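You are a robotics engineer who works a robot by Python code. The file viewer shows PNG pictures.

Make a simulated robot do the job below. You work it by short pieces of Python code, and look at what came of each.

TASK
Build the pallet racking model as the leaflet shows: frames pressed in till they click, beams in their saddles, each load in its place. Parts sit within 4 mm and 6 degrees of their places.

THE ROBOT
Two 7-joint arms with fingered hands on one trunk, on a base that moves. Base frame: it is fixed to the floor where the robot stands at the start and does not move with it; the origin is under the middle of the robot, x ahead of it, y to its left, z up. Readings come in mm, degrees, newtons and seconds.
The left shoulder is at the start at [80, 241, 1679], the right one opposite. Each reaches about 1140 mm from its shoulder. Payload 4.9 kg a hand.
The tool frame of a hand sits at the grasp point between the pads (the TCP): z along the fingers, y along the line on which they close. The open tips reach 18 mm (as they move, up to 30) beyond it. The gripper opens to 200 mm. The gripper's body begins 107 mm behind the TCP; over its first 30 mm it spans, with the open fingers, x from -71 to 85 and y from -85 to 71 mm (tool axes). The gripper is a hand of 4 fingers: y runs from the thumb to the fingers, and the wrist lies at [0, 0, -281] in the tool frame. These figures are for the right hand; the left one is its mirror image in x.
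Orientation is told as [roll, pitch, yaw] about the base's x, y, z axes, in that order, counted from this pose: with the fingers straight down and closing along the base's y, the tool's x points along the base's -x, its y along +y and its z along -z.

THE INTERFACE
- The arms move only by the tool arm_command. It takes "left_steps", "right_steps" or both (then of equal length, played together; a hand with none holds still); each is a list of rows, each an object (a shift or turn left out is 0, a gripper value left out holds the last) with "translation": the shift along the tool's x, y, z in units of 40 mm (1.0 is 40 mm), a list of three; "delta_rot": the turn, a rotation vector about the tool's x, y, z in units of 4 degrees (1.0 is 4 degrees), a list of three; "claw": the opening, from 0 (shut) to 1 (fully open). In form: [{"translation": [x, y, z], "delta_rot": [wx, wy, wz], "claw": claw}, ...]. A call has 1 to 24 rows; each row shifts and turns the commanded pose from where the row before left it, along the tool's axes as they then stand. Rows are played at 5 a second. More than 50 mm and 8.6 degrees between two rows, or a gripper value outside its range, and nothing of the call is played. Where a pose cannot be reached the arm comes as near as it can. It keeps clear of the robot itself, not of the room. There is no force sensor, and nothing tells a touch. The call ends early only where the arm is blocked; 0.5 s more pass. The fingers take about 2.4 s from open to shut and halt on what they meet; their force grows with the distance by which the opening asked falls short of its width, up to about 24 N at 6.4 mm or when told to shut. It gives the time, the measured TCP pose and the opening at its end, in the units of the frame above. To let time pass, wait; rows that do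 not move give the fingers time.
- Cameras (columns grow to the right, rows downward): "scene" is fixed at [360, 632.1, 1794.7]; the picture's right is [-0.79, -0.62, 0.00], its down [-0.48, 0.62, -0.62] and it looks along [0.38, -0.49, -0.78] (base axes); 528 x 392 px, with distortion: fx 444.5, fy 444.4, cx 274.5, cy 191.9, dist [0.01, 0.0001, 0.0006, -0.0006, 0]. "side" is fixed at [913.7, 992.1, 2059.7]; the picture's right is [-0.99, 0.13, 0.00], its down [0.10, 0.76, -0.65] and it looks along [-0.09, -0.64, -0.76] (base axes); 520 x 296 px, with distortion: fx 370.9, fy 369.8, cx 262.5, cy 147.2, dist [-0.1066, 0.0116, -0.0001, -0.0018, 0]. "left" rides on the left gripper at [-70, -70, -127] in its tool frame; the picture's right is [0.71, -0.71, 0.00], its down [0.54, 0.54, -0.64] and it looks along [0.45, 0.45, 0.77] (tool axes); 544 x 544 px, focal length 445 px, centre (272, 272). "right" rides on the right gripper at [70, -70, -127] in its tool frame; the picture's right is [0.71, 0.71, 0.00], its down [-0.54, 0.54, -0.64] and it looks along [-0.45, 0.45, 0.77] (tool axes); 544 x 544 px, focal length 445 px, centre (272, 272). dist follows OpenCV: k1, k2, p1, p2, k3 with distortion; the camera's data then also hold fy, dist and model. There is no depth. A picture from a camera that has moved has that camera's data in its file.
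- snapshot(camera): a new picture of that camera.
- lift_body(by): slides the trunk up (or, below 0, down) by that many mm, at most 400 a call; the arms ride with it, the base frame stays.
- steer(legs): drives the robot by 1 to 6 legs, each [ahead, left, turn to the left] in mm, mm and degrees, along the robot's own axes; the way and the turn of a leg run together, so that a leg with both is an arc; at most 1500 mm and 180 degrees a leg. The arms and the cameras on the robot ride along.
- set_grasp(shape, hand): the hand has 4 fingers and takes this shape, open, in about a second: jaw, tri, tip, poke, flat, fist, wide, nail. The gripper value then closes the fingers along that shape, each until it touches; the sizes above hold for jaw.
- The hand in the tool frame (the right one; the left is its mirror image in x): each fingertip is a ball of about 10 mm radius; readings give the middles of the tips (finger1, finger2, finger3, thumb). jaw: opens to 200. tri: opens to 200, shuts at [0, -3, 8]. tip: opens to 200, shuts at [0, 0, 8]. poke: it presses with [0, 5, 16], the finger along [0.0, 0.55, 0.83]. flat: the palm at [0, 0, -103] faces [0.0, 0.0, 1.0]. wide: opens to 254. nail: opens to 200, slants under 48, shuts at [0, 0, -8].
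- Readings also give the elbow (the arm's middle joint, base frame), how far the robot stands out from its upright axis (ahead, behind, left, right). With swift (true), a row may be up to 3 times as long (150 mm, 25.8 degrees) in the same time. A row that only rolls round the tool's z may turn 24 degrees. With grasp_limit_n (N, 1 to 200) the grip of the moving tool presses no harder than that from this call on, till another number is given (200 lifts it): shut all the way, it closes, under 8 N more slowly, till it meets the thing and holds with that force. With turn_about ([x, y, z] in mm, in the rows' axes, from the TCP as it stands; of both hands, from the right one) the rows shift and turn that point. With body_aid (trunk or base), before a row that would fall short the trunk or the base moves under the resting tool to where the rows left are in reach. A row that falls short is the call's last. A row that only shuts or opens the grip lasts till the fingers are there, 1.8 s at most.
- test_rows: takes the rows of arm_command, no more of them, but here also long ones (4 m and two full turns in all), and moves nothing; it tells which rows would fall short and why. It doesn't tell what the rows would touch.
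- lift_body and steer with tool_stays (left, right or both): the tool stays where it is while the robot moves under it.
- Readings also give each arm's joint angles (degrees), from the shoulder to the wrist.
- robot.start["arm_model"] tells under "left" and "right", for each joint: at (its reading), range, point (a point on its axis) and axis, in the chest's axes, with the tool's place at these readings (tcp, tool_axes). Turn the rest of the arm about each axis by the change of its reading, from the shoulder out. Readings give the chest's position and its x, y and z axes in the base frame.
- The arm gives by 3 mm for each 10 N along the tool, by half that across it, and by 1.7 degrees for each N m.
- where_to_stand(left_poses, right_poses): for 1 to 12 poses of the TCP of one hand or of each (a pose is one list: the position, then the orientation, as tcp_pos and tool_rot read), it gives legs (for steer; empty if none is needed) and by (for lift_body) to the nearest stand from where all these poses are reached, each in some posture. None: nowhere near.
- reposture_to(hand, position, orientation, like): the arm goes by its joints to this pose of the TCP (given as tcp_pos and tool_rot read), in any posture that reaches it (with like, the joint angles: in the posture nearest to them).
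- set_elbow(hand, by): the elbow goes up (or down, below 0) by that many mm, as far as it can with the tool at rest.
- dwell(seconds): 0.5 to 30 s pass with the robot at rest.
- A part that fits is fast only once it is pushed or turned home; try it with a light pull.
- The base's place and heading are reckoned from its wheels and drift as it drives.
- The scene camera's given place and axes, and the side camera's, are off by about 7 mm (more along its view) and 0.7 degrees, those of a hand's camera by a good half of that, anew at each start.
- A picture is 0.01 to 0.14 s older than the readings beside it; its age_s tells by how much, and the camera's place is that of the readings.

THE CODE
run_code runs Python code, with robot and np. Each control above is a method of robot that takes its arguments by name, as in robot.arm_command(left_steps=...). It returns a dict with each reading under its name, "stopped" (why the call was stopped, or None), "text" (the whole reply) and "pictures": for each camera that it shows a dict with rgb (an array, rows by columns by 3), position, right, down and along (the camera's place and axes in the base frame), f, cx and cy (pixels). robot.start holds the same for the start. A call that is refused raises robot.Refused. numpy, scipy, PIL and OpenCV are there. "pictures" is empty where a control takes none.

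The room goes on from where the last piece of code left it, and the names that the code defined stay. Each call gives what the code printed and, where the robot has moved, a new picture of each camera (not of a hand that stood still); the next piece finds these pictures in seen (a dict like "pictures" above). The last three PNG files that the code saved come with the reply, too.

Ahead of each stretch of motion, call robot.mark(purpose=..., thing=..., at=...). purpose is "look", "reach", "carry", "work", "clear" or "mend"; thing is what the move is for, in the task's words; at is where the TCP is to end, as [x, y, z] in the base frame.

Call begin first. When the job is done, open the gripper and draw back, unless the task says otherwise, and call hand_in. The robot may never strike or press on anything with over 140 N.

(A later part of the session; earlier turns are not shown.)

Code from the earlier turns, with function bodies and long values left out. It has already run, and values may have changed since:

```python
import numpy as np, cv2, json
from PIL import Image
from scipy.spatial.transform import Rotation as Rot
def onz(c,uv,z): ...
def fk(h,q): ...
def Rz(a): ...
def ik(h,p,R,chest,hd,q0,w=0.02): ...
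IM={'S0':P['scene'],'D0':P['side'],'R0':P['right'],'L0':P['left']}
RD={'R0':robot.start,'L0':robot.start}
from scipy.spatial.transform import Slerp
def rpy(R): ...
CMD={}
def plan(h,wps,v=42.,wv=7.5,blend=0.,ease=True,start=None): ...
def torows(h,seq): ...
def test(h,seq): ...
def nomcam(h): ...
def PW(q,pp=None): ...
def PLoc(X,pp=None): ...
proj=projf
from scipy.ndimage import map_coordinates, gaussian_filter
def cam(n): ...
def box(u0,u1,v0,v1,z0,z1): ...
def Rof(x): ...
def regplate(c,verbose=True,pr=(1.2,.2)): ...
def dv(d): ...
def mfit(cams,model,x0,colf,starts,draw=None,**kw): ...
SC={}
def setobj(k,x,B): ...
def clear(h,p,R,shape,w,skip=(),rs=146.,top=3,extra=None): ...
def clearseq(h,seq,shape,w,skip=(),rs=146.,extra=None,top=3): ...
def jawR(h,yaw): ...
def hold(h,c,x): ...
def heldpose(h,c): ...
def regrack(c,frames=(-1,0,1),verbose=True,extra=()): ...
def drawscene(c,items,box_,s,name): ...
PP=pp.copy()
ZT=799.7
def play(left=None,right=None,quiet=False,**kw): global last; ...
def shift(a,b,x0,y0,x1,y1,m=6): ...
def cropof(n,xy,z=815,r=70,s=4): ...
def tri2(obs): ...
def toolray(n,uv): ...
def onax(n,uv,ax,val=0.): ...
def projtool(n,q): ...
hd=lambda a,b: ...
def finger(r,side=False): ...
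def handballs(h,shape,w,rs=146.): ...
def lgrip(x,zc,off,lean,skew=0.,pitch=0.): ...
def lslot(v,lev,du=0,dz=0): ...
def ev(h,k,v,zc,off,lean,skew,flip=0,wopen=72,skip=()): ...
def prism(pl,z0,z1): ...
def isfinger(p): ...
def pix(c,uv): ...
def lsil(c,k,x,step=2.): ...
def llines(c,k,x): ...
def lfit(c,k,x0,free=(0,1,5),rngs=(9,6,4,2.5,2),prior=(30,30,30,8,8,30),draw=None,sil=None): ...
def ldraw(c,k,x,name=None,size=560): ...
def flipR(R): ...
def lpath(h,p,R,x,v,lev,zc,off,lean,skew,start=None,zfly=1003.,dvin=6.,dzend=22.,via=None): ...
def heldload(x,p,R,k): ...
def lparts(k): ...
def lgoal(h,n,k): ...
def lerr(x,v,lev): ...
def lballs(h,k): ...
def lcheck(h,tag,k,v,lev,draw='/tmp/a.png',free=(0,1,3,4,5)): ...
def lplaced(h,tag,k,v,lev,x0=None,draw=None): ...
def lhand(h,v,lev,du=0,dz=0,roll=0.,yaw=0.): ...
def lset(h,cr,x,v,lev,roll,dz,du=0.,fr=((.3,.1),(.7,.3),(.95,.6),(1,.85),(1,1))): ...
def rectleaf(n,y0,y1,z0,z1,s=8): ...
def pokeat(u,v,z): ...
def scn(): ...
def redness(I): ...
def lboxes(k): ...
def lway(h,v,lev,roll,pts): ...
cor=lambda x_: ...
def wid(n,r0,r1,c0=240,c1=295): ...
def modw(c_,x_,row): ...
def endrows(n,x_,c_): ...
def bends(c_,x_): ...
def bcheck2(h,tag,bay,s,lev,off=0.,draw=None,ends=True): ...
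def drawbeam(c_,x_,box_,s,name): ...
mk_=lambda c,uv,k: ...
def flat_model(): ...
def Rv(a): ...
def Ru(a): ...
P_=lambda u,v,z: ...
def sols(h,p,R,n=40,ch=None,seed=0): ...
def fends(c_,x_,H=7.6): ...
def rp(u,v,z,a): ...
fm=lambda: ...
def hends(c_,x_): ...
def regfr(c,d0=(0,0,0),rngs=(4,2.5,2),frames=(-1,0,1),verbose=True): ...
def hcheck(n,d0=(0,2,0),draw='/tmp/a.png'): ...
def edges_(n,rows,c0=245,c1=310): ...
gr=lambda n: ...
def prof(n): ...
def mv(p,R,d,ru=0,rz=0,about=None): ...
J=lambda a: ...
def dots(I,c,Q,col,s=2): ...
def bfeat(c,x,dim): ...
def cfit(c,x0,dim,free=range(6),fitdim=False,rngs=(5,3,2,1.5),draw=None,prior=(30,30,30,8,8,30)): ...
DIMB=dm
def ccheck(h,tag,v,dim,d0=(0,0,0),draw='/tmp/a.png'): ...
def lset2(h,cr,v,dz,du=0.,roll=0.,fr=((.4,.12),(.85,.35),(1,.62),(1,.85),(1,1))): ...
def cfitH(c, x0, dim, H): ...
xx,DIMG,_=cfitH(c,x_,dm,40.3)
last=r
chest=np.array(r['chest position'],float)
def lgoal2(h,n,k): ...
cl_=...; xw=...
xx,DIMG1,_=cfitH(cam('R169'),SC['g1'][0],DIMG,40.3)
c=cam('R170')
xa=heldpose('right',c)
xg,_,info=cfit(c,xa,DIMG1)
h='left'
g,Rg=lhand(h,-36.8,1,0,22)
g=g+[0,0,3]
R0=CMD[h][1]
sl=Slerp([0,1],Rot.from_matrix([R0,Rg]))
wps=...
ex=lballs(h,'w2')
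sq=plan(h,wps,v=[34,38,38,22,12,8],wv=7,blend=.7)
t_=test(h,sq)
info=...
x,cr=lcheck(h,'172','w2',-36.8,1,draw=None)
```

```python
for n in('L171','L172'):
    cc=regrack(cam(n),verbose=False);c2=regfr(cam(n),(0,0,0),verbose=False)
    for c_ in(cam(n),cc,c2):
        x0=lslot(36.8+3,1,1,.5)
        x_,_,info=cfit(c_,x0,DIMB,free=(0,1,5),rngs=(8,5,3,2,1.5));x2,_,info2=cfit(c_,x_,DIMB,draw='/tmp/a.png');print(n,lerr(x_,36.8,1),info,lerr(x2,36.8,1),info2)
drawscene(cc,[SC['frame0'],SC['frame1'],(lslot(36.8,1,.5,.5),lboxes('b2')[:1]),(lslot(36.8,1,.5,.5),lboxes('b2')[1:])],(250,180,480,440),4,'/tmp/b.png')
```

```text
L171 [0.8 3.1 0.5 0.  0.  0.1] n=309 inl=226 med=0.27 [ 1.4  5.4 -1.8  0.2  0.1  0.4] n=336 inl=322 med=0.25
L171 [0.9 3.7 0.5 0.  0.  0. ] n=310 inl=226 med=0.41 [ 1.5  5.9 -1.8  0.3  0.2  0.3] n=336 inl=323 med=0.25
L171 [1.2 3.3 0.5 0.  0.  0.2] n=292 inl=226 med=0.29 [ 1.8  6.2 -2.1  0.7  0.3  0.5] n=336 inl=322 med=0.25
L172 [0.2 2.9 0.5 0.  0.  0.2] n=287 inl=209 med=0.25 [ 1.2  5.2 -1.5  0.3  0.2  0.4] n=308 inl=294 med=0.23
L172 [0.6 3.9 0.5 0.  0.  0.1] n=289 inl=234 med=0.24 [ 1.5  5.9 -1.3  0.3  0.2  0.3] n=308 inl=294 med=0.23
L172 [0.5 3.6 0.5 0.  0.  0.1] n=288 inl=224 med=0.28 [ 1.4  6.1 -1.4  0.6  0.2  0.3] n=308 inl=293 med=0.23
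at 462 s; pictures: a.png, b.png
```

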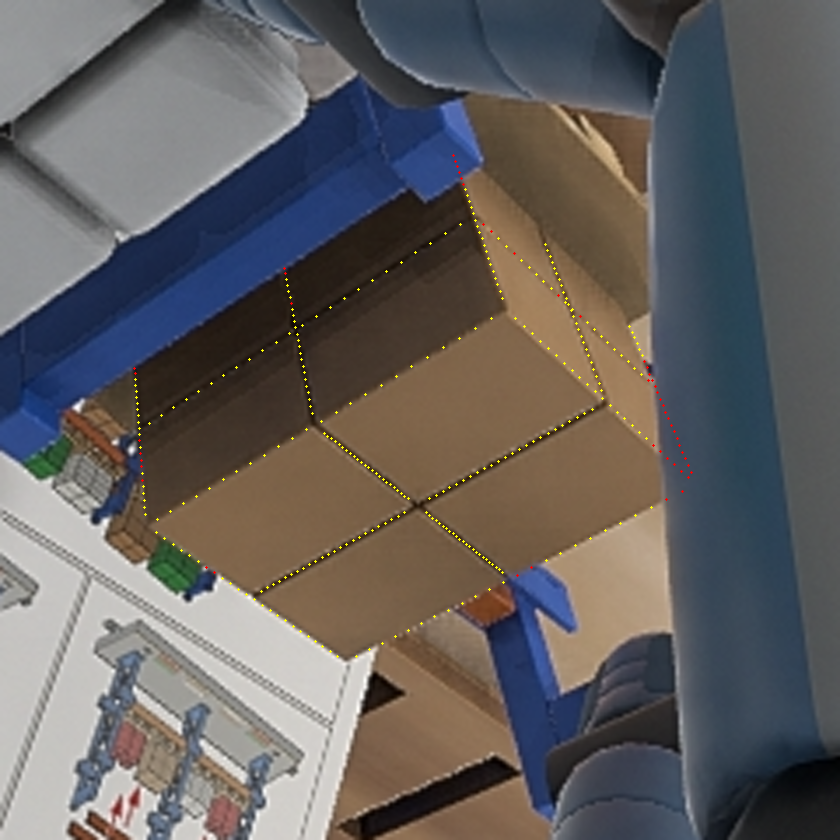

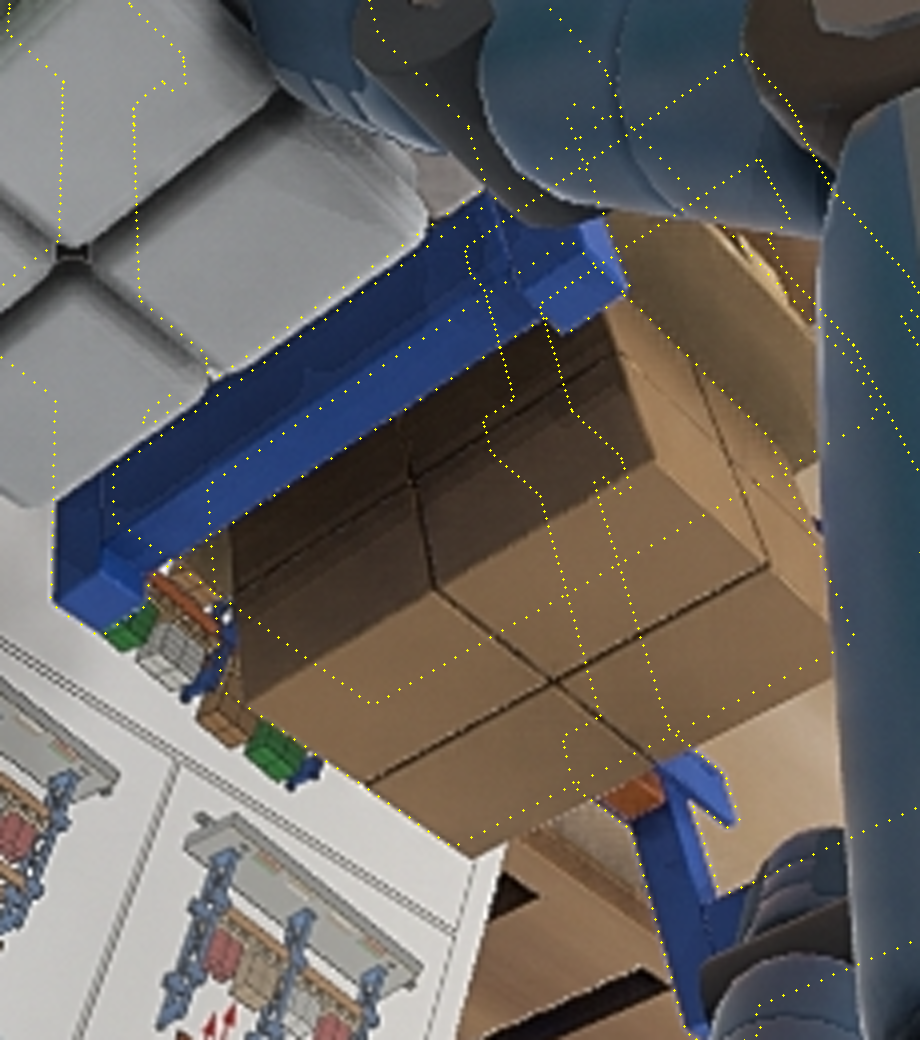

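```python
def multi(cams,x0,dim0,z):
    out=[]
    for H in np.arange(dim0[2]-1.5,dim0[2]+3.1,.75):
        row=[]
        for c_ in cams:
            x0_=x0.copy();x0_[2]=z;xx,dd,info=cfitH(c_,cfit(c_,x0_,dim0,free=(0,1,5),rngs=(8,5,3))[0],dim0,H);row.append((PLoc(xx[:3])[:2].round(1).tolist(),dd[:2].round(1).tolist()))
        print(round(H,2),row)
multi([regrack(cam('R159'),verbose=False),regrack(cam('L171'),verbose=False),regrack(cam('L172'),verbose=False)],lslot(38.5,1,.5),DIMB,PP[2]+144.0)
multi([regfr(cam('R166'),verbose=False),regrack(cam('L171'),verbose=False),regrack(cam('L172'),verbose=False)],lslot(-96,1,.5),DIMG,PP[2]+144.0)
```

```text
40.15 [([2.2, 35.5], [28.1, 22.4]), ([1.3, 42.0], [28.1, 22.1]), ([1.5, 42.4], [28.2, 22.2])]
40.9 [([1.7, 36.2], [28.0, 22.3]), ([0.9, 41.2], [27.9, 22.0]), ([1.0, 41.6], [28.0, 22.0])]
41.65 [([1.2, 36.8], [27.8, 22.1]), ([0.5, 40.5], [27.8, 21.9]), ([0.6, 40.7], [27.9, 21.9])]
42.4 [([0.7, 37.5], [27.7, 22.0]), ([0.2, 39.8], [27.7, 21.8]), ([0.2, 39.9], [27.7, 21.8])]
43.15 [([0.3, 38.2], [27.5, 21.9]), ([-0.2, 39.0], [27.5, 21.7]), ([-0.2, 39.0], [27.5, 21.7])]
43.9 [([-0.2, 38.8], [27.3, 21.8]), ([-0.5, 38.3], [27.4, 21.5]), ([-0.7, 38.2], [27.4, 21.5])]
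44.65 [([-0.7, 39.5], [27.2, 21.6]), ([-0.9, 37.5], [27.3, 21.4]), ([-1.1, 37.3], [27.2, 21.4])]
38.8 [([0.8, -97.3], [27.6, 21.7]), ([0.9, -96.7], [27.6, 21.8]), ([0.6, -96.7], [27.6, 21.7])]
39.55 [([0.4, -96.6], [27.5, 21.6]), ([0.5, -96.8], [27.4, 21.6]), ([0.2, -96.7], [27.4, 21.6])]
40.3 [([-0.1, -95.9], [27.3, 21.5]), ([0.2, -96.9], [27.3, 21.5]), ([-0.2, -96.8], [27.2, 21.5])]
41.05 [([-0.5, -95.3], [27.1, 21.4]), ([-0.2, -96.9], [27.2, 21.4]), ([-0.6, -96.9], [27.1, 21.4])]
41.8 [([-0.9, -94.6], [27.0, 21.3]), ([-0.6, -97.0], [27.0, 21.3]), ([-1.0, -97.0], [26.9, 21.3])]
42.55 [([-1.3, -93.9], [26.8, 21.1]), ([-0.9, -97.1], [26.9, 21.2]), ([-1.4, -97.0], [26.8, 21.1])]
43.3 [([-1.7, -93.2], [26.7, 21.0]), ([-1.3, -97.1], [26.8, 21.1]), ([-1.9, -97.1], [26.6, 21.0])]
at 462 s; pictures: none, as the robot has not moved
```

```python
setobj('bL1',lslot(38.5,1,-.3,.4),np.array([box(-40,40,-26.7,26.7,0,9.3),box(-27.6,27.6,-21.7,21.7,8,43.5)]));setobj('gR1',lslot(-96.7,1,.4,.4),lboxes('g2'))
h='left';p,R=CMD[h]
robot.mark(purpose='clear',thing='white load',at=(p+[0,0,50]).tolist())
r=play(left=[(p,R,.335),(p,R,None)],grasp_limit_n=200);print(r['left_fingertips'],r['right_fingertips'],r['right_grip_width'])
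r=play(left=[(p+[0,0,z],R,None) for z in(4,14,31,50)])
x,cr=lplaced(h,'173','w2',-36.8,1,draw='/tmp/a.png');setobj('wR1',x,lboxes('w2'))
```

```text
t=463.6 l cmd [845.5, -70.1, 1002.4] err [1.1, -0.8, -4.6] [-0.2, 0.1, 0.1] w 66.9 el [432, -14, 1302] q [92, -43, -94, 87, -43, -91, 10]
[[-143.2, 0.5, -10.5], [0.5, 43.0, 7.4], [145.3, 0.0, -12.5], [0.7, -43.4, 8.4]] [[127.3, -0.4, 0.0], [0.7, 37.7, 8.7], [-127.1, 0.2, 0.0], [-0.1, -34.4, 8.5]] 49.4
 t=464.9 l cmd [845.5, -70.1, 1052.4] err [0.8, -0.3, -3.0] [-0.2, 0.1, 0.1] w 67.0 el [430, -28, 1318] q [92, -45, -96, 92, -45, -96, 8]
  rack [208, 72, 138, 233] [0.42, -0.18, -0.49, 0.03, 0.05, -0.01] [0.12, 0.41, 0.31, 0.47]
L173 on beams [0.1, -0.5, 0.0, 0.0, 0.0, -0.0] n=[44, 106] inl=99 med=0.44 | free [-1.9, -3.6, 3.5, -2.8, 0.7, -0.0] n=[42, 106] inl=123 med=0.31
at 465 s; pictures: scene, left, side, a.png
```

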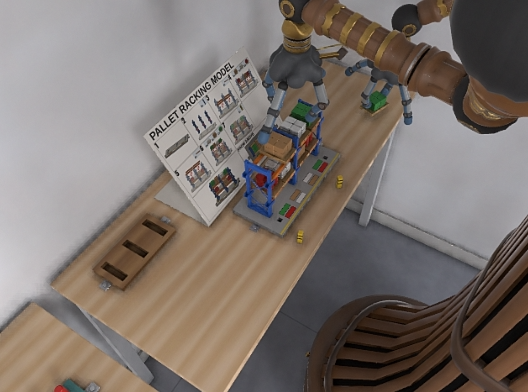

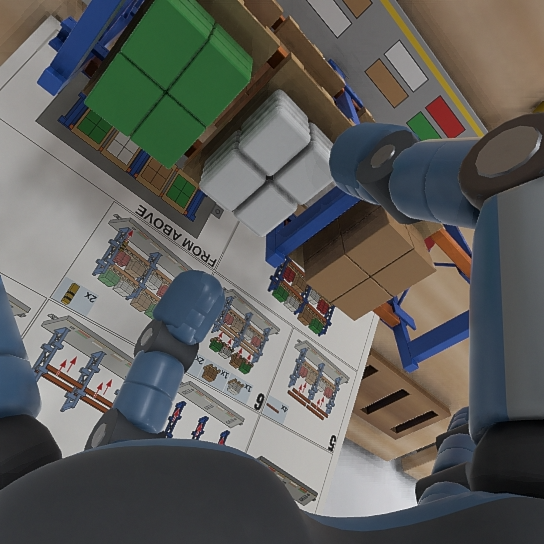

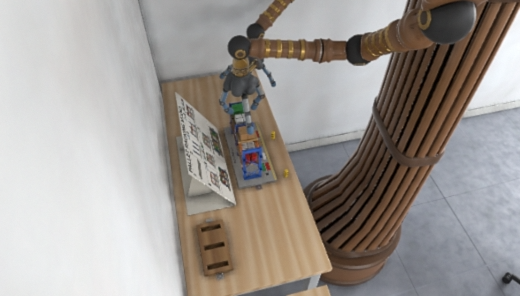

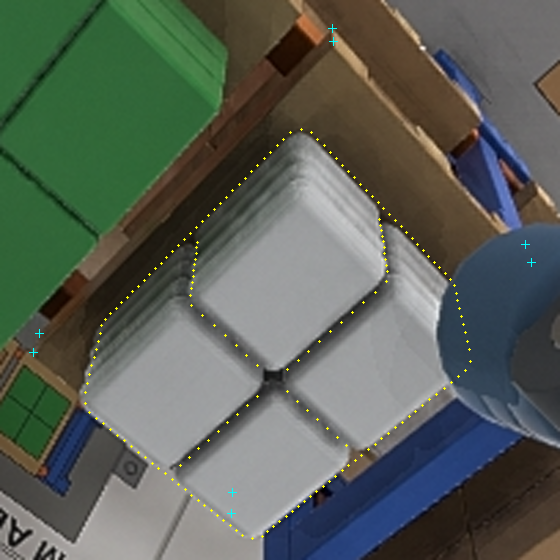

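```python
def vis(n,xy,z=820):
    c_=cam(n);P=np.array([[xy[0],xy[1],z]]);d=(P[0]-c_['position'])@c_['along']
    if d<30: return None
    u_,v_=proj(c_,P)[0]
    if not(15<u_<529 and 15<v_<529): return None
    pa=c_['rgb'][int(v_)-12:int(v_)+13,int(u_)-12:int(u_)+13].astype(float);y=((pa[...,0]-pa[...,2]>70)&(pa[...,1]-pa[...,2]>60)&(pa[...,2]<.45*pa[...,1])).sum()
    return (int(d),int(y)) if y>30 else None
for k in('postL','postR'):
    L=[]
    for n in IM:
        if n[0] in 'LR' and n in RD:
            try:
                v_=vis(n,SC[k][0][:2])
                if v_: L.append((v_,n))
            except Exception as e: pass
    L.sort();print(k,L[:24])
    ims=[cropof(n,SC[k][0][:2],820,55,3) for _,n in L[:10]]
    while len(ims)<10: ims.append(ims[0]*0)
    Image.fromarray(np.vstack([np.hstack(ims[:5]),np.hstack(ims[5:])])).save('/tmp/%s.png'%('a' if k=='postL' else 'b'))
```

```text
postL [((248, 344), 'L40'), ((260, 292), 'L51'), ((265, 256), 'L50'), ((320, 276), 'L118'), ((328, 193), 'L111'), ((337, 305), 'L115'), ((351, 191), 'L120'), ((377, 258), 'L44'), ((459, 179), 'R152'), ((522, 239), 'R0')]
postR [((208, 370), 'R83'), ((215, 380), 'R82'), ((217, 376), 'R79'), ((217, 386), 'R80'), ((218, 377), 'R81'), ((310, 379), 'R84'), ((312, 326), 'L97'), ((312, 379), 'R75'), ((321, 298), 'R152'), ((335, 418), 'R1'), ((370, 220), 'R131'), ((372, 36), 'R130'), ((434, 247), 'R0')]
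at 465 s; pictures: a.png, b.png
```

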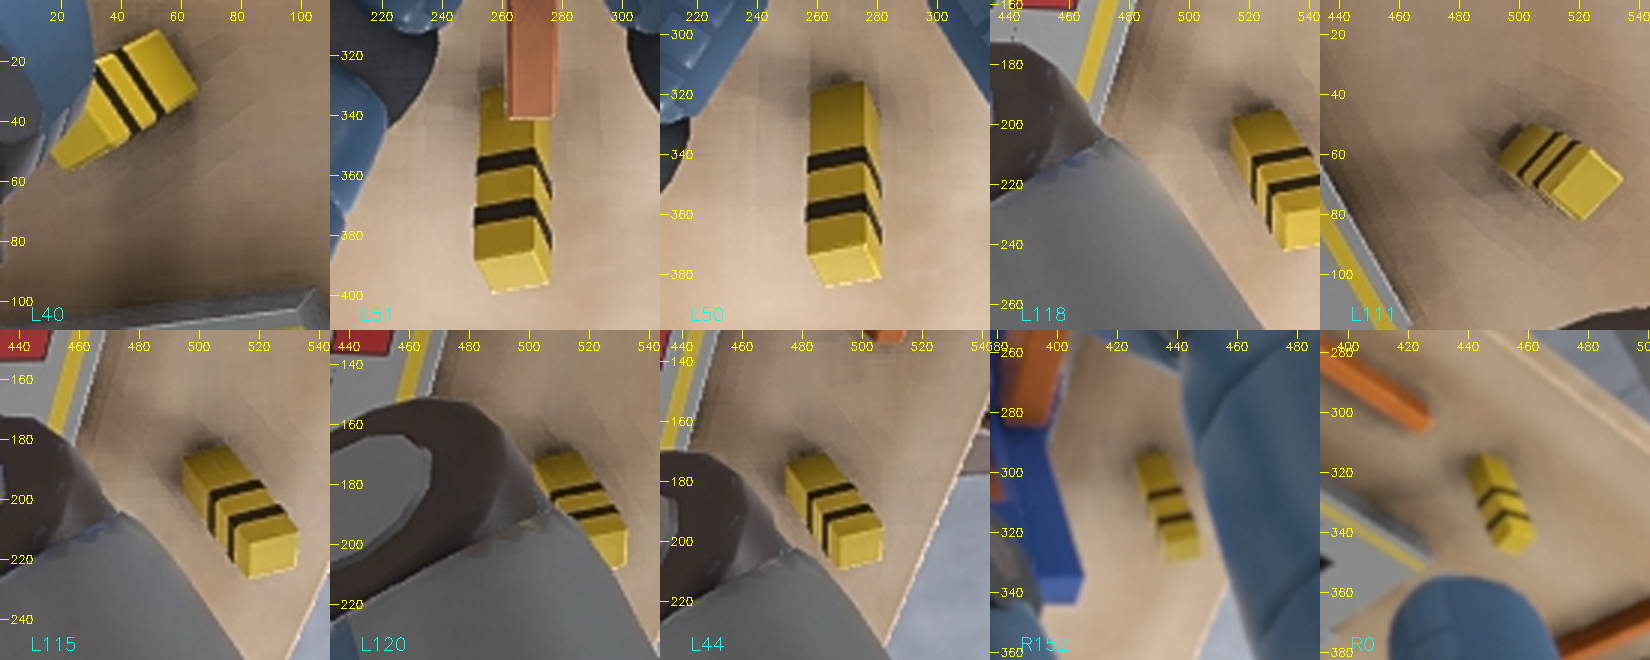

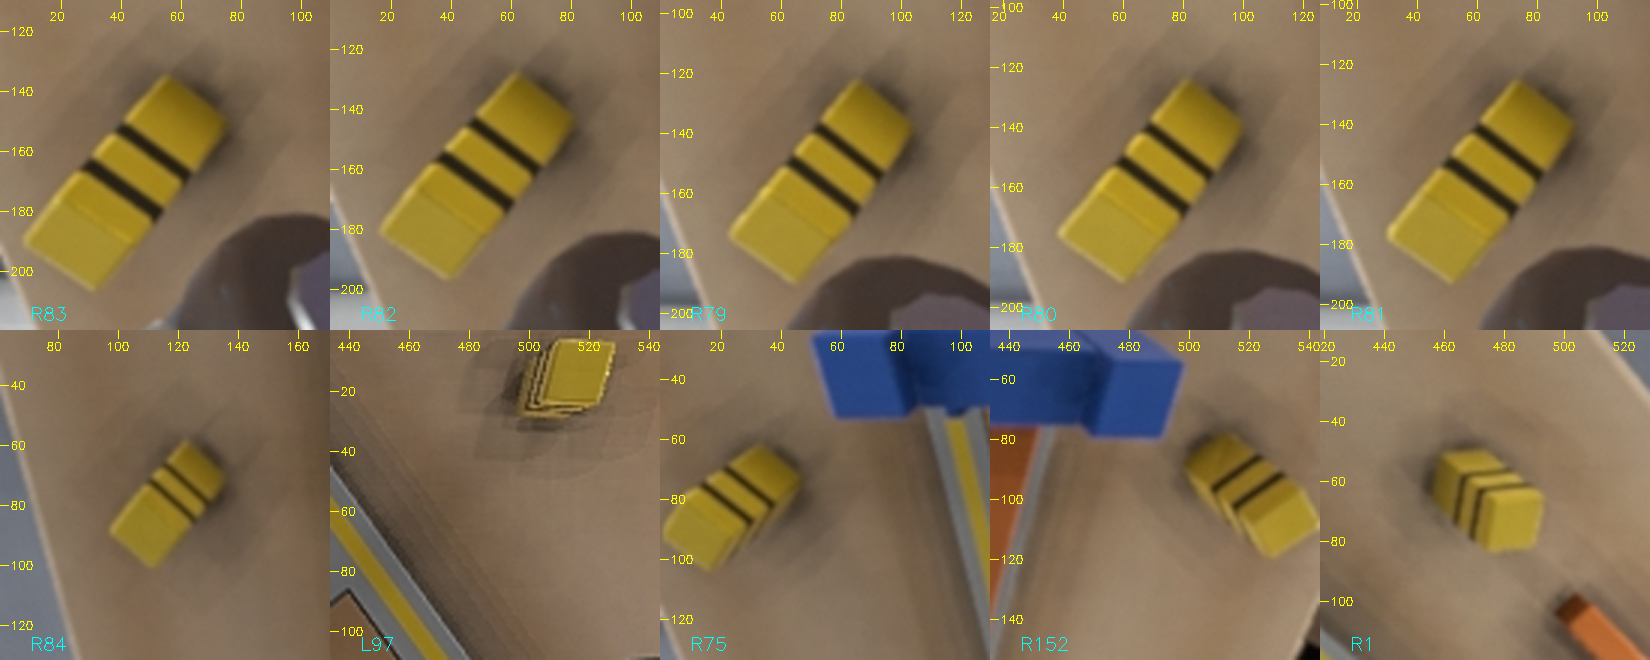

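```python
def post_model(w=11.,hh=42.): return np.array([box(-w/2,w/2,-w/2,w/2,0,hh)])
def tri_top(lst):
    return tri2([(cam(n),uv) for n,uv in lst])
print(tri_top([('L50',(269,377.5)),('L115',(522,217.5)),('L111',(523,69.5)),('L44',(497,202))]))
print(tri_top([('R83',(25.5,191)),('R84',(109,89)),('R1',(483,73)),('L97',(516.5,13.5)),('R152',(531,107))]))
for n,P in(('L50',[(257,374.5),(277,371),(281.5,382),(261.5,384.5)]),('R83',[(7.5,190),(21,176),(44,191),(31,206.5)])):
    print(onz(cam(n),np.array(P,float),ZT+42).round(1))
```

```text
(array([688.41682207, 104.68115358, 839.1022797 ]), np.float64(1.447809687713404))
(array([ 710.1181923 , -113.47701905,  840.43009014]), np.float64(0.7648439535293252))
[[695.  101.5 841.7]
 [684.3  96.9 841.7]
 [680.5 106.6 841.7]
 [691.5 110.4 841.7]]
[[ 703.  -113.1  841.7]
 [ 710.5 -105.5  841.7]
 [ 718.6 -111.7  841.7]
 [ 711.2 -120.5  841.7]]
at 465 s; pictures: none, as the robot has not moved
```

```python
def isyel(p): return ((p[...,1]-p[...,2])/(p.sum(-1)+15)>.19)&(p[...,0]>p[...,1]*.95)&(p[...,0]<p[...,1]*1.45)
xL,info=mfit([cam(n) for n in('L50','L111','L115','L44','L40')],post_model,np.array([688.4,104.7,ZT,0,0,23,10.7,40]),isyel,([0,0],),free=(0,1,5,6,7),rngs=(4,2.5,2),draw='/tmp/a.png');print(xL.round(2).tolist(),info,PLoc(xL[:3]).round(1))
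xR,info=mfit([cam(n) for n in('R83','R79','R84','R75','R152','R1')],post_model,np.array([710.3,-113.3,ZT,0,0,47,10.7,40]),isyel,([0,0],),free=(0,1,5,6,7),rngs=(4,2.5,2),draw='/tmp/b.png');print(xR.round(2).tolist(),info,PLoc(xR[:3]).round(1))
ims=[]
for v in(131.8,-131.8):
    P=P_(-62.6,v,0);L=[]
    for n in IM:
        if n[0] in 'LR' and n in RD:
            try:
                c_=cam(n);d=(P-c_['position'])@c_['along'];u_,v_=proj(c_,P[None])[0]
                if d>30 and 25<u_<519 and 25<v_<519:
                    pa=c_['rgb'][int(v_)-16:int(v_)+17,int(u_)-16:int(u_)+17].astype(float)
                    if (np.ptp(pa,axis=2)<16).mean()>.9 and np.percentile(pa.mean(2),8)<.6*np.median(pa.mean(2)) or (np.ptp(pa,axis=2)<16).mean()>.9 and pa[16,16].mean()<.6*pa[0,0].mean(): L.append((int(np.linalg.norm(P-c_['position'])),n))
            except Exception as e: pass
    L.sort();print(v,L[:14]);row=[cropof(n,P[:2],P[2],30,5) for _,n in L[:6]]
    while len(row)<6: row.append(np.zeros((300,300,3),np.uint8))
    ims.append(np.hstack(row))
Image.fromarray(np.vstack(ims)).save('/tmp/c.png')
```

```text
[688.29, 103.83, 799.7, 0.0, 0.0, 23.2, 11.34, 40.13] score=221 n=[54, 79, 73, 75, 68] med=0.43px sig=[0.03, 0.05, 0.0, 0.0, 0.0, 0.32, 0.04, 0.14] [-138.   153.8  -14.3]
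[710.25, -112.81, 799.7, 0.0, 0.0, 48.27, 11.72, 41.97] score=267 n=[82, 76, 99, 62, 46, 78] med=0.51px sig=[0.04, 0.04, 0.0, 0.0, 0.0, 0.24, 0.03, 0.11] [-141.3  -63.9  -14.3]
131.8 [(269, 'L50'), (272, 'L109'), (283, 'L108'), (312, 'L37'), (319, 'L36'), (320, 'L38'), (324, 'L35'), (335, 'L34'), (338, 'L119'), (341, 'L40'), (359, 'R141'), (396, 'L111'), (397, 'L44')]
-131.8 [(262, 'L95'), (262, 'L96'), (304, 'R21'), (308, 'R23'), (320, 'R19'), (327, 'R16'), (331, 'R18'), (338, 'R17'), (382, 'R75'), (384, 'R1'), (390, 'R158'), (396, 'R157'), (400, 'L97'), (411, 'R25')]
at 465 s; pictures: a.png, b.png, c.png
```

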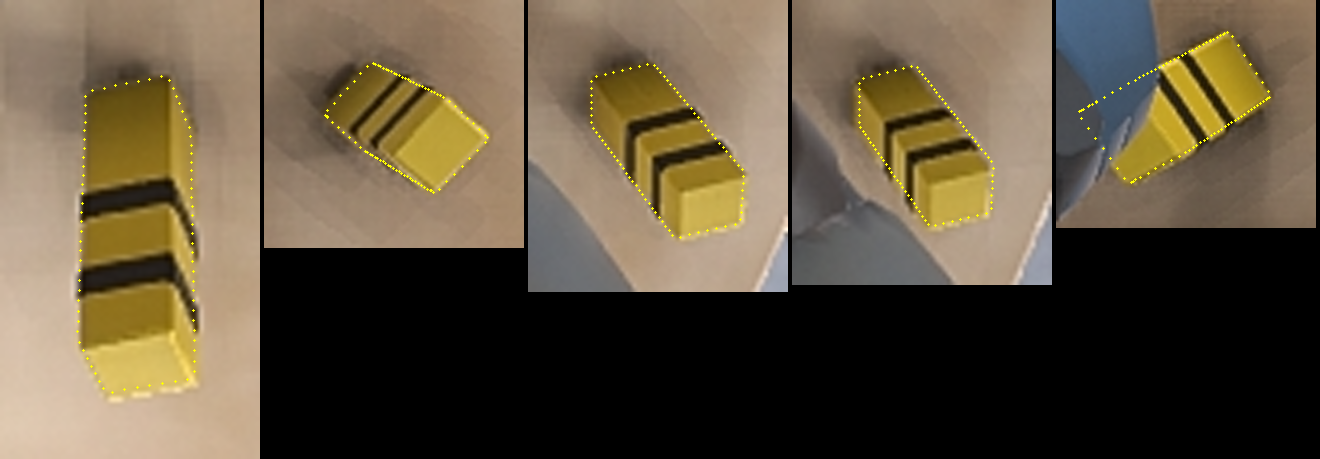

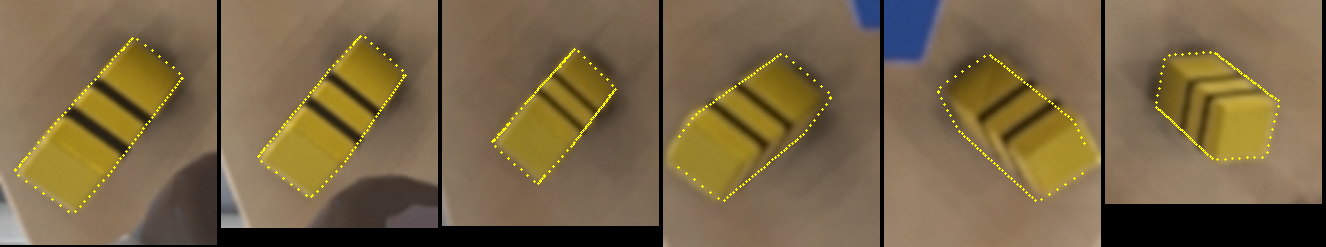

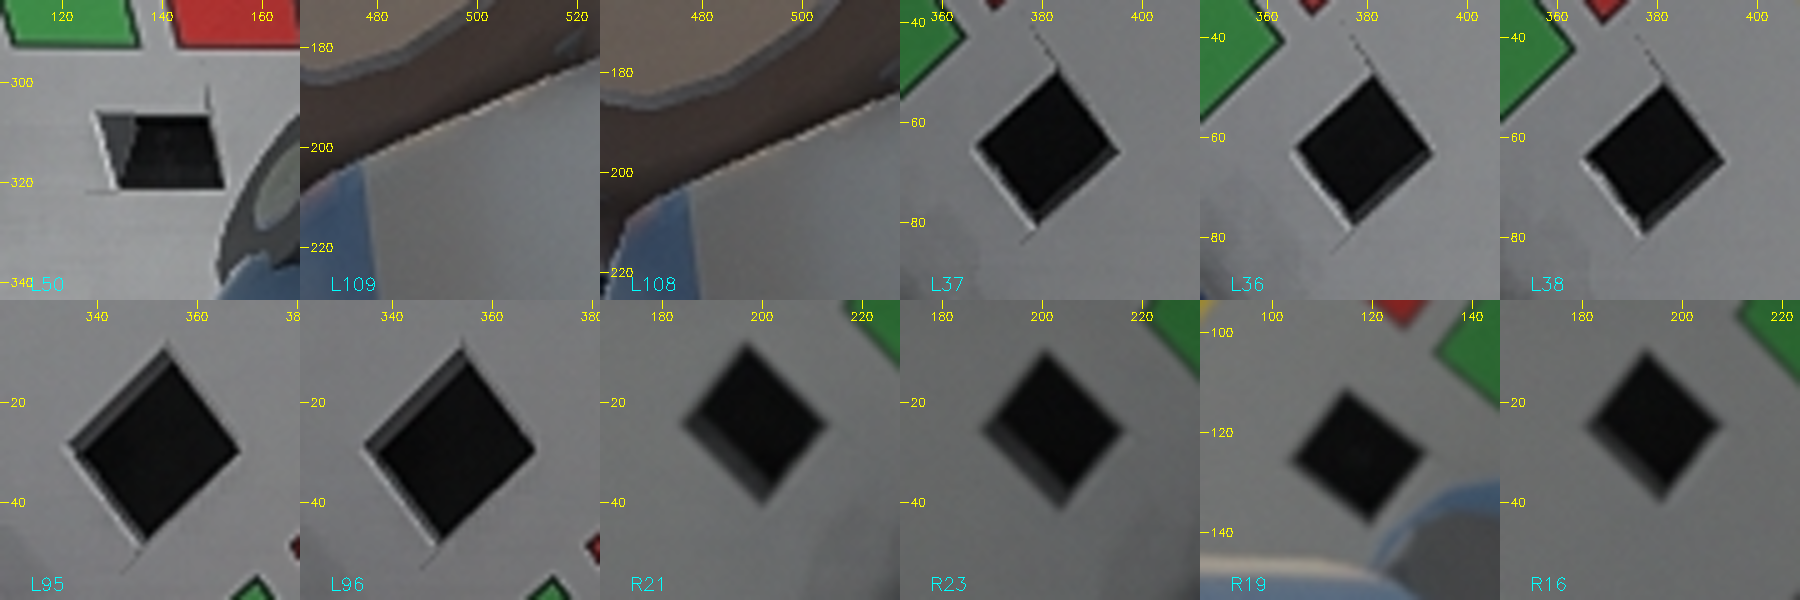

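```python
def holecorners(n,v,draw=False):
    c_=regrack(cam(n),verbose=False) if n not in('L50',) else regplate(cam(n),False)
    # rectify the plate round the hole
    s=.1;U,V=np.meshgrid(np.arange(-75,-50,s),np.arange(v-12.5,v+12.5,s),indexing='ij');P=PW(np.c_[U.ravel(),V.ravel(),np.zeros(U.size)]);I=pix(c_,proj(c_,P)).reshape(U.shape+(3,))
    g=I.mean(2);pu=g[:,95:155].mean(1);pv=g[95:155].mean(0)
    return I,pu,pv,PLoc(c_['position'])
ims=[]
for n,v in(('L95',-131.8),('L96',-131.8),('R21',-131.8),('L37',131.8),('L50',131.8),('L119',131.8)):
    I,pu,pv,cp=holecorners(n,v);ims.append(cv2.resize(np.clip(I,0,255).astype(np.uint8)[::-1,::-1],(300,300)))
    def ed(p,o):
        d=gaussian_filter(p,2,order=1);pk=[(round(o+i*.1,2),round(d[i],1)) for i in range(1,len(d)-1) if abs(d[i])>.6 and abs(d[i])>=abs(d[i-1]) and abs(d[i])>=abs(d[i+1])];return [(float(a),float(b)) for a,b in pk]
    print(n,cp.round(),'u',ed(pu,-75),'v',ed(pv,v-12.5))
Image.fromarray(np.hstack(ims)).save('/tmp/a.png')
```

```text
L95 [-76. -95. 259.] u [(-68.8, -13.0), (-56.2, 11.8), (-55.4, -3.0)] v [(-139.3, 0.9), (-138.3, -11.0), (-137.5, 1.0), (-136.7, -6.0), (-125.7, 12.5)]
L96 [-76. -95. 260.] u [(-68.8, -12.0), (-56.8, 7.1), (-56.2, 10.4), (-55.4, -2.8)] v [(-139.2, 0.8), (-138.3, -11.0), (-137.5, 0.7), (-136.6, -5.5), (-125.7, 12.1)]
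R21 [-74. -58. 297.] u [(-68.9, -6.2), (-56.7, 6.6)] v [(-137.9, -4.5), (-135.2, -2.1), (-125.7, 6.1)]
L37 [-78.  94. 311.] u [(-68.7, -10.7), (-56.2, 10.2), (-55.2, -3.7)] v [(124.8, 1.3), (125.9, -12.4), (137.0, 2.7), (138.5, 9.2)]
L50 [-137.  -54.  180.] u [(-74.1, 2.0), (-73.5, 2.8), (-72.7, 2.2), (-70.0, 0.9), (-68.8, -12.7), (-59.6, 1.9), (-58.6, 2.6), (-57.7, 1.4), (-56.1, 13.8), (-55.2, -4.3)] v [(123.9, 0.8), (125.5, -12.3), (127.2, 0.8), (137.9, 13.5), (138.9, -0.7)]
L119 [ 12. -28. 289.] u [(-60.8, 1.7), (-59.8, 0.7)] v [(121.1, -8.5), (131.9, 0.7), (133.7, 0.7)]
at 465 s; pictures: a.png
```

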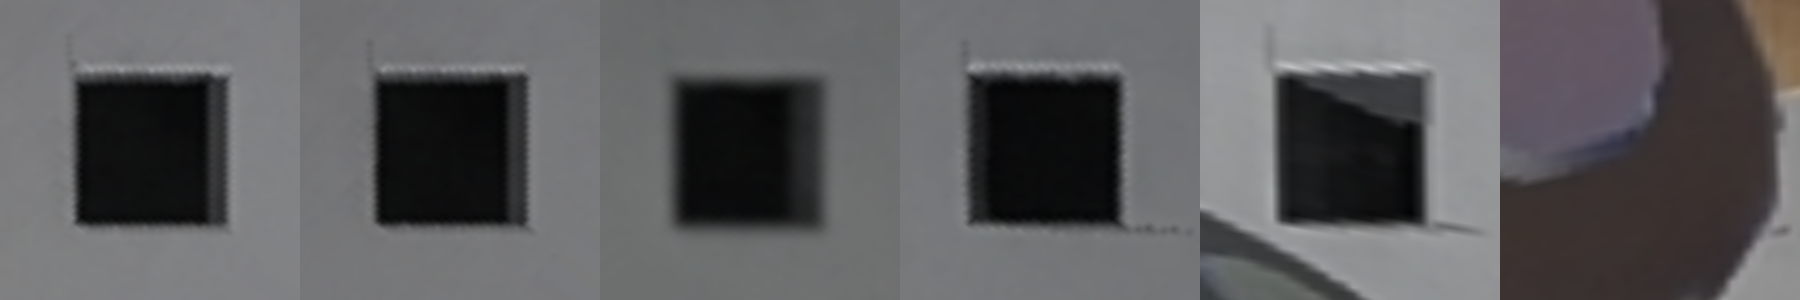

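```python
PWD,PH=10.8,40.
setobj('postL',np.r_[xL[:3],0,0,23.2],post_model(PWD,PH));setobj('postR',np.r_[xR[:3],0,0,48.3],post_model(PWD,PH))
HOLE={'left':np.array([-62.4,132.1,-10.]),'right':np.array([-62.4,-132.0,-10.])}
def pgrip(h,x,tau=24,zc=35.5,e=13.7):
    # x: post pose, its x axis pointing away from the wrist
    R=Rof(x)@Rot.from_euler('y',-tau,degrees=True).as_matrix();ev_=R[:,0];Rt=R@jawR(h,90 if h=='left' else -90)
    return x[:3]+Rof(x)@[0,0,zc]-8*Rt[:,2]-e*ev_,Rt
def pslot(h,dz=0): return np.r_[P_(*(HOLE[h]+[0,0,dz])),0,0,PP[3]]
setobj('gL1',lslot(95.5,1),lboxes('g2'))
for tau in(16,20,24,28,32):
    p,R=pgrip('left',pslot('left'),tau);print(tau,[clear('left',p+[0,0,z],R,'jaw',w_,top=2) for z,w_ in((0,18),(2,30),(14,18),(30,30))])
SC.pop('gL1')
p,R=pgrip('left',pslot('left',12),24);pn,Rn=nomcam('left');cp=p+R@pn;Hb,nm=handballs('left','jaw',17);W=p+Hb[:,:3]@R.T
for q in([-5.4,-5.4,0],[5.4,-5.4,0],[0,-5.4,8],[0,-5.4,16],[0,-5.4,24],[-6.3,-6.3,-2],[6.3,-6.3,-2]):
    X=pslot('left',12)[:3]+dv(q);d=(X-cp)/np.linalg.norm(X-cp);t=np.clip((W-cp)@d,0,np.linalg.norm(X-cp));D=np.linalg.norm(W-cp-t[:,None]*d,axis=1)-Hb[:,3];D[[i for i,n in enumerate(nm) if n=='cam']]=99
    y=Rn@(R.T@(X-cp));print(q,round(D.min(),1),nm[D.argmin()],(272+445*y[:2]/y[2]).round())
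for x_ in(SC['postL'][0],pslot('left')):
    p,R=pgrip('left',x_,24);print(p.round(),rpy(R).round());seen_=[]
    for q,el in sorted(sols('left',p,R,40),key=lambda a:a[0][0]):
        if q[5]<0 and all(np.abs(q-s).max()>18 for s in seen_): seen_.append(q);print('  ',q.round(),el.round())
```

```text
16 [[(-0.2, 'rL0', 'f[-1, 0]1'), (6.1, 'beamLF0', 'f[-1, 0]1')], [(-3.3, 'rL0', 'f[-1, 0]1'), (2.8, 'beamLF0', 'f[-1, 0]1')], [(2.9, 'rL0', 'f[-1, 0]1'), (8.4, 'beamLF0', 'f[-1, 0]1')], [(1.8, 'rL0', 'f[-1, 0]1'), (4.3, 'beamLF1', 'f[-1, 0]0')]]
20 [[(3.4, 'rL0', 'f[-1, 0]1'), (6.3, 'plate', 'f[1, 0]2')], [(0.1, 'rL0', 'f[-1, 0]1'), (5.7, 'beamLF0', 'f[-1, 0]1')], [(5.3, 'rL0', 'f[-1, 0]1'), (10.1, 'beamLF0', 'f[-1, 0]1')], [(3.6, 'rL0', 'f[-1, 0]1'), (8.6, 'beamLF1', 'f[-1, 0]0')]]
24 [[(4.5, 'plate', 'f[1, 0]2'), (6.9, 'rL0', 'f[-1, 0]1')], [(3.4, 'rL0', 'f[-1, 0]1'), (4.8, 'plate', 'f[1, 0]2')], [(7.6, 'rL0', 'f[-1, 0]1'), (11.7, 'beamLF0', 'f[-1, 0]1')], [(5.4, 'rL0', 'f[-1, 0]1'), (10.0, 'frame1', 'f[-1, 0]2')]]
28 [[(2.8, 'plate', 'f[1, 0]2'), (5.6, 'postL', 'f[1, 0]1')], [(2.8, 'plate', 'f[1, 0]2'), (5.2, 'postL', 'f[1, 0]1')], [(9.2, 'rL0', 'f[-1, 0]1'), (13.0, 'frame1', 'f[-1, 0]2')], [(7.0, 'rL0', 'f[-1, 0]2'), (10.2, 'frame1', 'f[-1, 0]2')]]
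32 [[(1.2, 'plate', 'f[1, 0]2'), (2.7, 'postL', 'f[1, 0]1')], [(0.9, 'plate', 'f[1, 0]2'), (3.1, 'postL', 'f[1, 0]1')], [(10.9, 'rL0', 'f[-1, 0]1'), (12.3, 'postL', 'f[1, 0]1')], [(8.4, 'rL0', 'f[-1, 0]2'), (10.4, 'frame1', 'f[-1, 0]2')]]
[-5.4, -5.4, 0] 1.7 f[0, -1]2 [286. 190.]
[5.4, -5.4, 0] 3.9 f[-1, 0]2 [262. 185.]
[0, -5.4, 8] 2.4 f[-1, 0]2 [266. 196.]
[0, -5.4, 16] -1.7 f[-1, 0]2 [258. 205.]
[0, -5.4, 24] -5.3 f[-1, 0]2 [249. 215.]
[-6.3, -6.3, -2] 1.7 f[0, -1]2 [289. 186.]
[6.3, -6.3, -2] 5.0 f[-1, 0]2 [262. 180.]
[674.  98. 837.] [ 17. -17. -24.]
   [-75. -19.  15. 100. -19. -79. 132.] [ 363.  398. 1195.]
   [-23. -20. -19. 100. -29. -72. 115.] [ 271.  322. 1196.]
   [   8.   58. -145.  100.   25.  -75. -159.] [ 741.  315. 1365.]
   [ 22. -31. -40. 100. -38. -59.  94.] [ 202.  189. 1231.]
   [  39.   39. -138.  100.    6.  -84.  170.] [ 598.  430. 1264.]
   [ 75. -61. -32. 100. -31. -26.  31.] [ 304.  -78. 1385.]
[750.  89. 841.] [ 17. -17. -41.]
   [-105.   53.  139.   98.  -26.  -37.   18.] [ 319.  -44. 1336.]
   [-92.  62. 145.  98. -17. -31.  -7.] [ 393.  -89. 1390.]
   [-82. -18.  30.  98. -13. -71. 110.] [ 388.  394. 1194.]
   [-54. -15.  10.  98. -17. -69. 100.] [ 343.  355. 1187.]
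   [-13. -16. -19.  98. -21. -65.  89.] [ 297.  296. 1189.]
   [ 15. -20. -37.  98. -25. -61.  78.] [ 267.  234. 1199.]
   [  34.   46. -135.   98.   10.  -72.  156.] [ 648.  437. 1301.]
   [ 35. -27. -45.  98. -28. -56.  66.] [ 250.  164. 1219.]
   [ 73. -52. -42.  98. -27. -38.  21.] [ 311.  -36. 1329.]
   [ 92. -64. -33.  98. -14. -30. -15.] [ 414.  -95. 1403.]
at 465 s; pictures: none, as the robot has not moved
```

```python
TAU=26
pL,RL=pgrip('left',SC['postL'][0],TAU);via=pL+[0,40,190]
print(test('left',[(P_(-60,60,270),CMD['left'][1],None),(via,RL,None),(pL,RL,None)])[:300])
q0=np.array(last['left_joint angles']);
for like in([-25,-15,-12,110,-25,-85,110],[0,-10,-30,115,-15,-90,95]):
    q1,e,el=ik('left',via,RL,chest,0,np.array(like,float),.05);print(q1.round(),round(e,2),el.round())
    for t in np.linspace(0,1,9):
        a,b,pts=fk('left',q0+(q1-q0)*t);print('   ',(a+chest).round(),(pts[3]+chest).round(),clear('left',a+chest,b,'tip',67,top=1))
```

```text
left hand would fall short: row 2, 3 (row 2: the arm would meet the robot's body; short by 125.0 mm and 49.0 degrees; another posture of the arm reaches the last pose; with body_aid the robot looks for a place from which the rows are in reach)
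left fingertips at the last pose, as now bent (base fram
[-28. -24. -14. 129. -29. -93. 104.] 0.01 [ 248.  352. 1205.]
    [ 846.  -66. 1054.] [ 430.  -27. 1317.] [(43.2, 'wR1', 'f[0, -1]2')]
    [ 747.  -75. 1007.] [ 351.   -9. 1297.] [(12.9, 'wR1', 'f[0, 1]2')]
    [665. -54. 970.] [ 284.   27. 1279.] [(57.9, 'frame0', 'f[0, 1]0')]
    [606. -12. 944.] [ 232.   79. 1263.] [(93.2, 'postR', 'f[-1, 0]2')]
    [577.  40. 933.] [ 200.  140. 1248.] [(87.8, 'postR', 'f[-1, 0]2')]
    [575.  90. 935.] [ 187.  203. 1234.] [(112.9, 'bL1', 'f[-1, 0]2')]
    [597. 127. 952.] [ 193.  262. 1223.] [(73.6, 'bL1', 'f[-1, 0]2')]
    [633. 144. 983.] [ 215.  313. 1213.] [(38.5, 'frame1', 'f[-1, 0]2')]
    [ 674.  138. 1026.] [ 248.  352. 1205.] [(80.2, 'frame1', 'f[-1, 0]2')]
[ -7. -28. -27. 129. -33. -88.  95.] 0.02 [ 205.  294. 1217.]
    [ 846.  -66. 1054.] [ 430.  -27. 1317.] [(43.2, 'wR1', 'f[0, -1]2')]
    [ 771.  -71. 1018.] [ 365.  -14. 1301.] [(5.5, 'wR1', 'f[0, 1]2')]
    [707. -55. 989.] [ 306.   13. 1285.] [(32.4, 'frame0', 'f[0, 1]1')]
    [658. -25. 968.] [ 258.   51. 1271.] [(73.8, 'bL1', 'f[0, 1]1')]
    [627.  15. 957.] [ 221.   97. 1258.] [(82.4, 'wR1', 'f[-1, 0]2')]
    [616.  58. 957.] [ 198.  147. 1246.] [(73.3, 'bL1', 'f[-1, 0]2')]
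    [623.  95. 968.] [ 188.  199. 1235.] [(52.5, 'bL1', 'f[-1, 0]2')]
    [644. 123. 992.] [ 191.  249. 1225.] [(46.0, 'bL1', 'f[-1, 0]2')]
    [ 674.  138. 1026.] [ 205.  294. 1217.] [(80.2, 'frame1', 'f[-1, 0]2')]
at 465 s; pictures: scene, side
```

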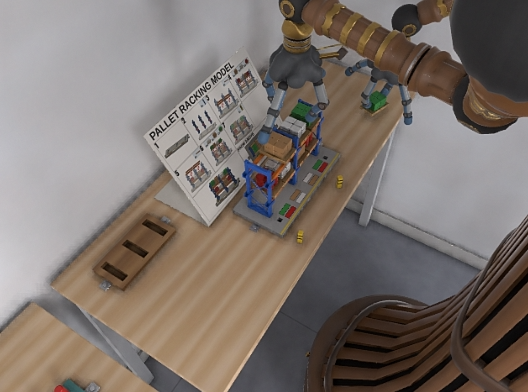

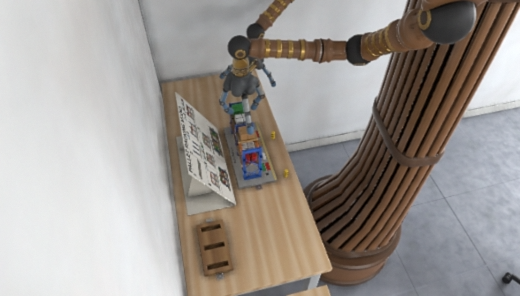

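```python
robot.mark(purpose='clear',thing='white load',at=P_(-150,330,230).tolist())
r=robot.set_elbow(hand='left',by=-200);last=r;print(r['stopped'],r['left_tcp_pos'],r['left_joint angles'],r['left_elbow'],r['text'][:300])
park=P_(-140,300,200)
pre=pL-RL[:,2]*40
print(test('left',[(P_(-50,110,262),CMD['left'][1],None),(park,RL,None),(pre+dv([-10,30,50]),RL,None),(pL,RL,None),(pL+[0,0,40],RL,None),(*pgrip('left',pslot('left',20),TAU),None),(*pgrip('left',pslot('left',0),TAU),None)])[:300])
```

```text
None [846.8, -70.9, 1049.5] [105.1, -26.2, -129.1, 92.4, -21.4, -108.1, 27.1] [468.4, 82.9, 1240.3] time: 466.7
left_tcp_pos: [846.8, -70.9, 1049.5]
left_tool_rot: [0.2, 0.3, -83.0]
left_grip_width: 67.0
left_shape: tip
left_fingertips: [[-141.3, 0.0, -9.3], [0.5, 43.0, 7.4], [145.3, 0.0, -12.5], [0.7, -43.4, 8.4]]
left_joint angles: [105.1, -26.2, -129.1, 92.4, -21.4, -108.1, 27.1]
left_elbow: [4
left hand would fall short: row 3, 4, 5, 6 (row 3: the arm would meet the robot's body; short by 159.0 mm and 0.0 degrees; another posture of the arm reaches the last pose; with body_aid the robot looks for a place from which the rows are in reach)
left fingertips at the last pose, as now bent (base
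at 467 s; pictures: scene, side
```

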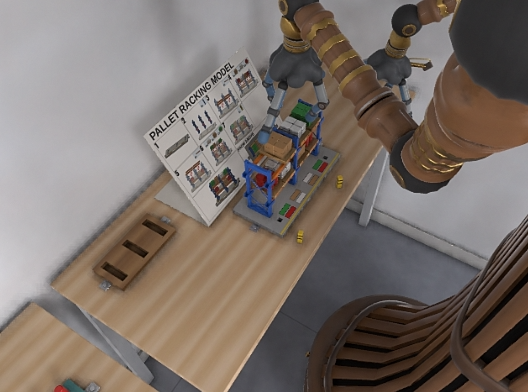

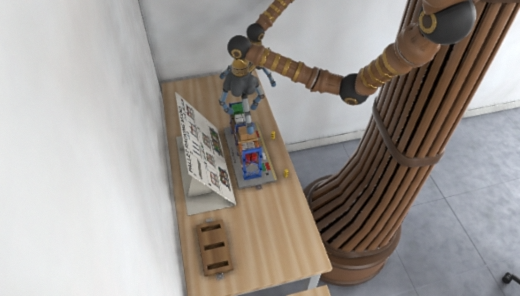

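```python
sql=plan('left',[(P_(-25,120,262),None),(P_(-70,480,230),Rz(25)@CMD['left'][1])],v=[42,42],blend=1.)
h='right';g,Rg=lhand(h,95.5,1,.3,21);R0=CMD[h][1];sl=Slerp([0,1],Rot.from_matrix([R0,Rg]));print(PLoc(g).round(1),rpy(Rg))
wps=[(P_(-70,-335,165),sl(.25).as_matrix()),(P_(-30,-245,250),sl(.6).as_matrix()),(P_(0,-80,258),Rg),(P_(0,70,254),Rg),(g+dv([0,.5,30]),Rg),(g+dv([0,.5,16]),Rg),(g,Rg)]
sqr=plan(h,wps,v=[30,34,38,38,20,12,8],wv=7,blend=.7);ex=lballs(h,'g1');print(len(sql),len(sqr))
sql+=[(sql[-1][0],sql[-1][1],None)]*(len(sqr)-len(sql))
print(clearseq(h,sqr,'tip',52,rs=124,extra=ex,top=5),clearseq('left',sql,'tip',67,top=3))
print([clear(h,p_,R_,'tip',52,rs=127,extra=ex,top=1)[0][0] for p_,R_,_ in sqr]);print([int(np.linalg.norm(a[0]-b[0])) for a,b in zip(sql,sqr)])
print(robot.test_rows(left_steps=torows('left',sql),right_steps=torows('right',sqr))['text'][:300])
```

```text
[ -0.5  96.3 208.1] [ -0.53814651  -8.56956399 -82.81441938]
14 23
[(5.1, 'frame1', 'held', 20), (7.4, 'bL1', 'held', 19), (21.1, 'beamLF1', 'held', 22), (21.1, 'beamLR1', 'held', 22), (26.8, 'gR1', 'held', 11)] [(41.9, 'bL1', 'f[0, 1]2', 1), (42.7, 'wR1', 'f[0, 1]2', 0), (45.9, 'frame0', 'f[0, 1]2', 0)]
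[42.4, 66.1, 89.9, 113.6, 125.4, 117.1, 99.6, 74.9, 62.0, 44.6, 30.0, 27.7, 29.4, 29.6, 29.9, 24.5, 23.4, 18.5, 9.7, 7.5, 5.1, 5.3, 5.5]
[422, 435, 450, 467, 483, 496, 510, 526, 539, 546, 551, 556, 561, 546, 510, 473, 438, 410, 394, 389, 389, 390, 390]
every row is in reach
left fingertips at the last pose, as now bent (base frame): [[792.0, 316.0, 1049.0], [753.0, 458.0, 1033.0], [640.0, 558.0, 1053.0], [680.0, 412.0, 1033.0]]
right fingertips at the last pose, as now bent (base frame): [[815.0, 187.0, 1003.0], [868.0, 65.0, 1012.0], [846.0, -63.
at 467 s; pictures: scene, side
```

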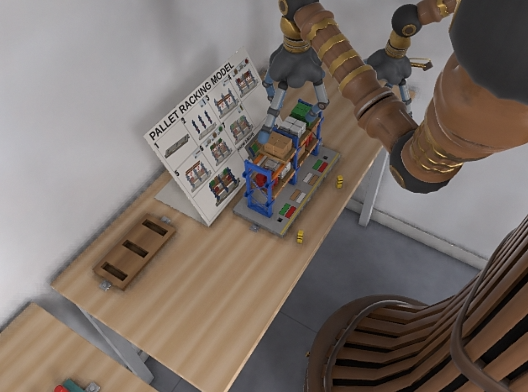

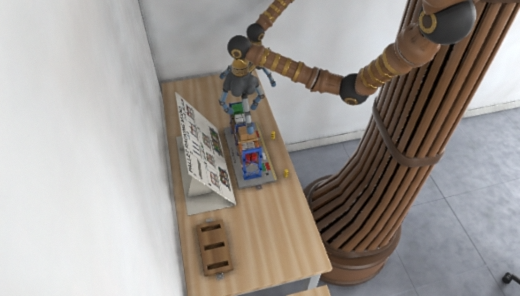

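```python
robot.mark(purpose='carry',thing='green load',at=lhand(h,95.5,1)[0].tolist())
r=play(left=sql,right=sqr);print(r['right_fingertips'])
x,cr=ccheck(h,'174',94.9,DIMG1)
drawscene(cr,[SC['frame0'],SC['frame1'],(x,lboxes('g1')[:1]),(SC['bL1'][0],SC['bL1'][1][:1])],(100,0,460,360),3,'/tmp/b.png')
```

```text
t=472.5 l cmd [717.9, 435.7, 1044.0] err [-0.4, -1.2, -2.0] [0.0, -0.3, 0.2] w 67.0 el [429, 150, 1202] q [96, -22, -58, 125, -20, -111, -15]
 t=472.5 r cmd [831.5, 62.7, 1022.1] err [-2.2, 0.2, -1.1] [-0.0, -0.1, 0.0] w 50.9 el [692, -291, 1320] q [25, 47, -96, 99, 44, -99, 68]
[[127.3, -0.4, 0.0], [0.7, 37.7, 8.7], [-127.1, 0.2, 0.0], [-0.1, -34.4, 8.5]]
  rack [182, 0, 99, 321] [0.18, -0.62, 0.01, 0.14, 0.0, -0.02] [0.07, 0.58, 0.3]
  frames [0, 95, 295] [0.18, -0.99, -0.06] [0.29, 0.0, -0.14, -0.24] [0.29, 0.29]
R174 fit [-1.4, 0.3, 20.7, 0.5, 0.8, -0.2] n=267 inl=248 med=0.24 | by hold [-0.8, -0.2, 20.5, 0.1, -0.2, 0.0] | frames only [-1.4, 0.2, 20.4, 0.7, 0.8, -0.3]
at 472 s; pictures: scene, right, left, side, a.png, b.png
```

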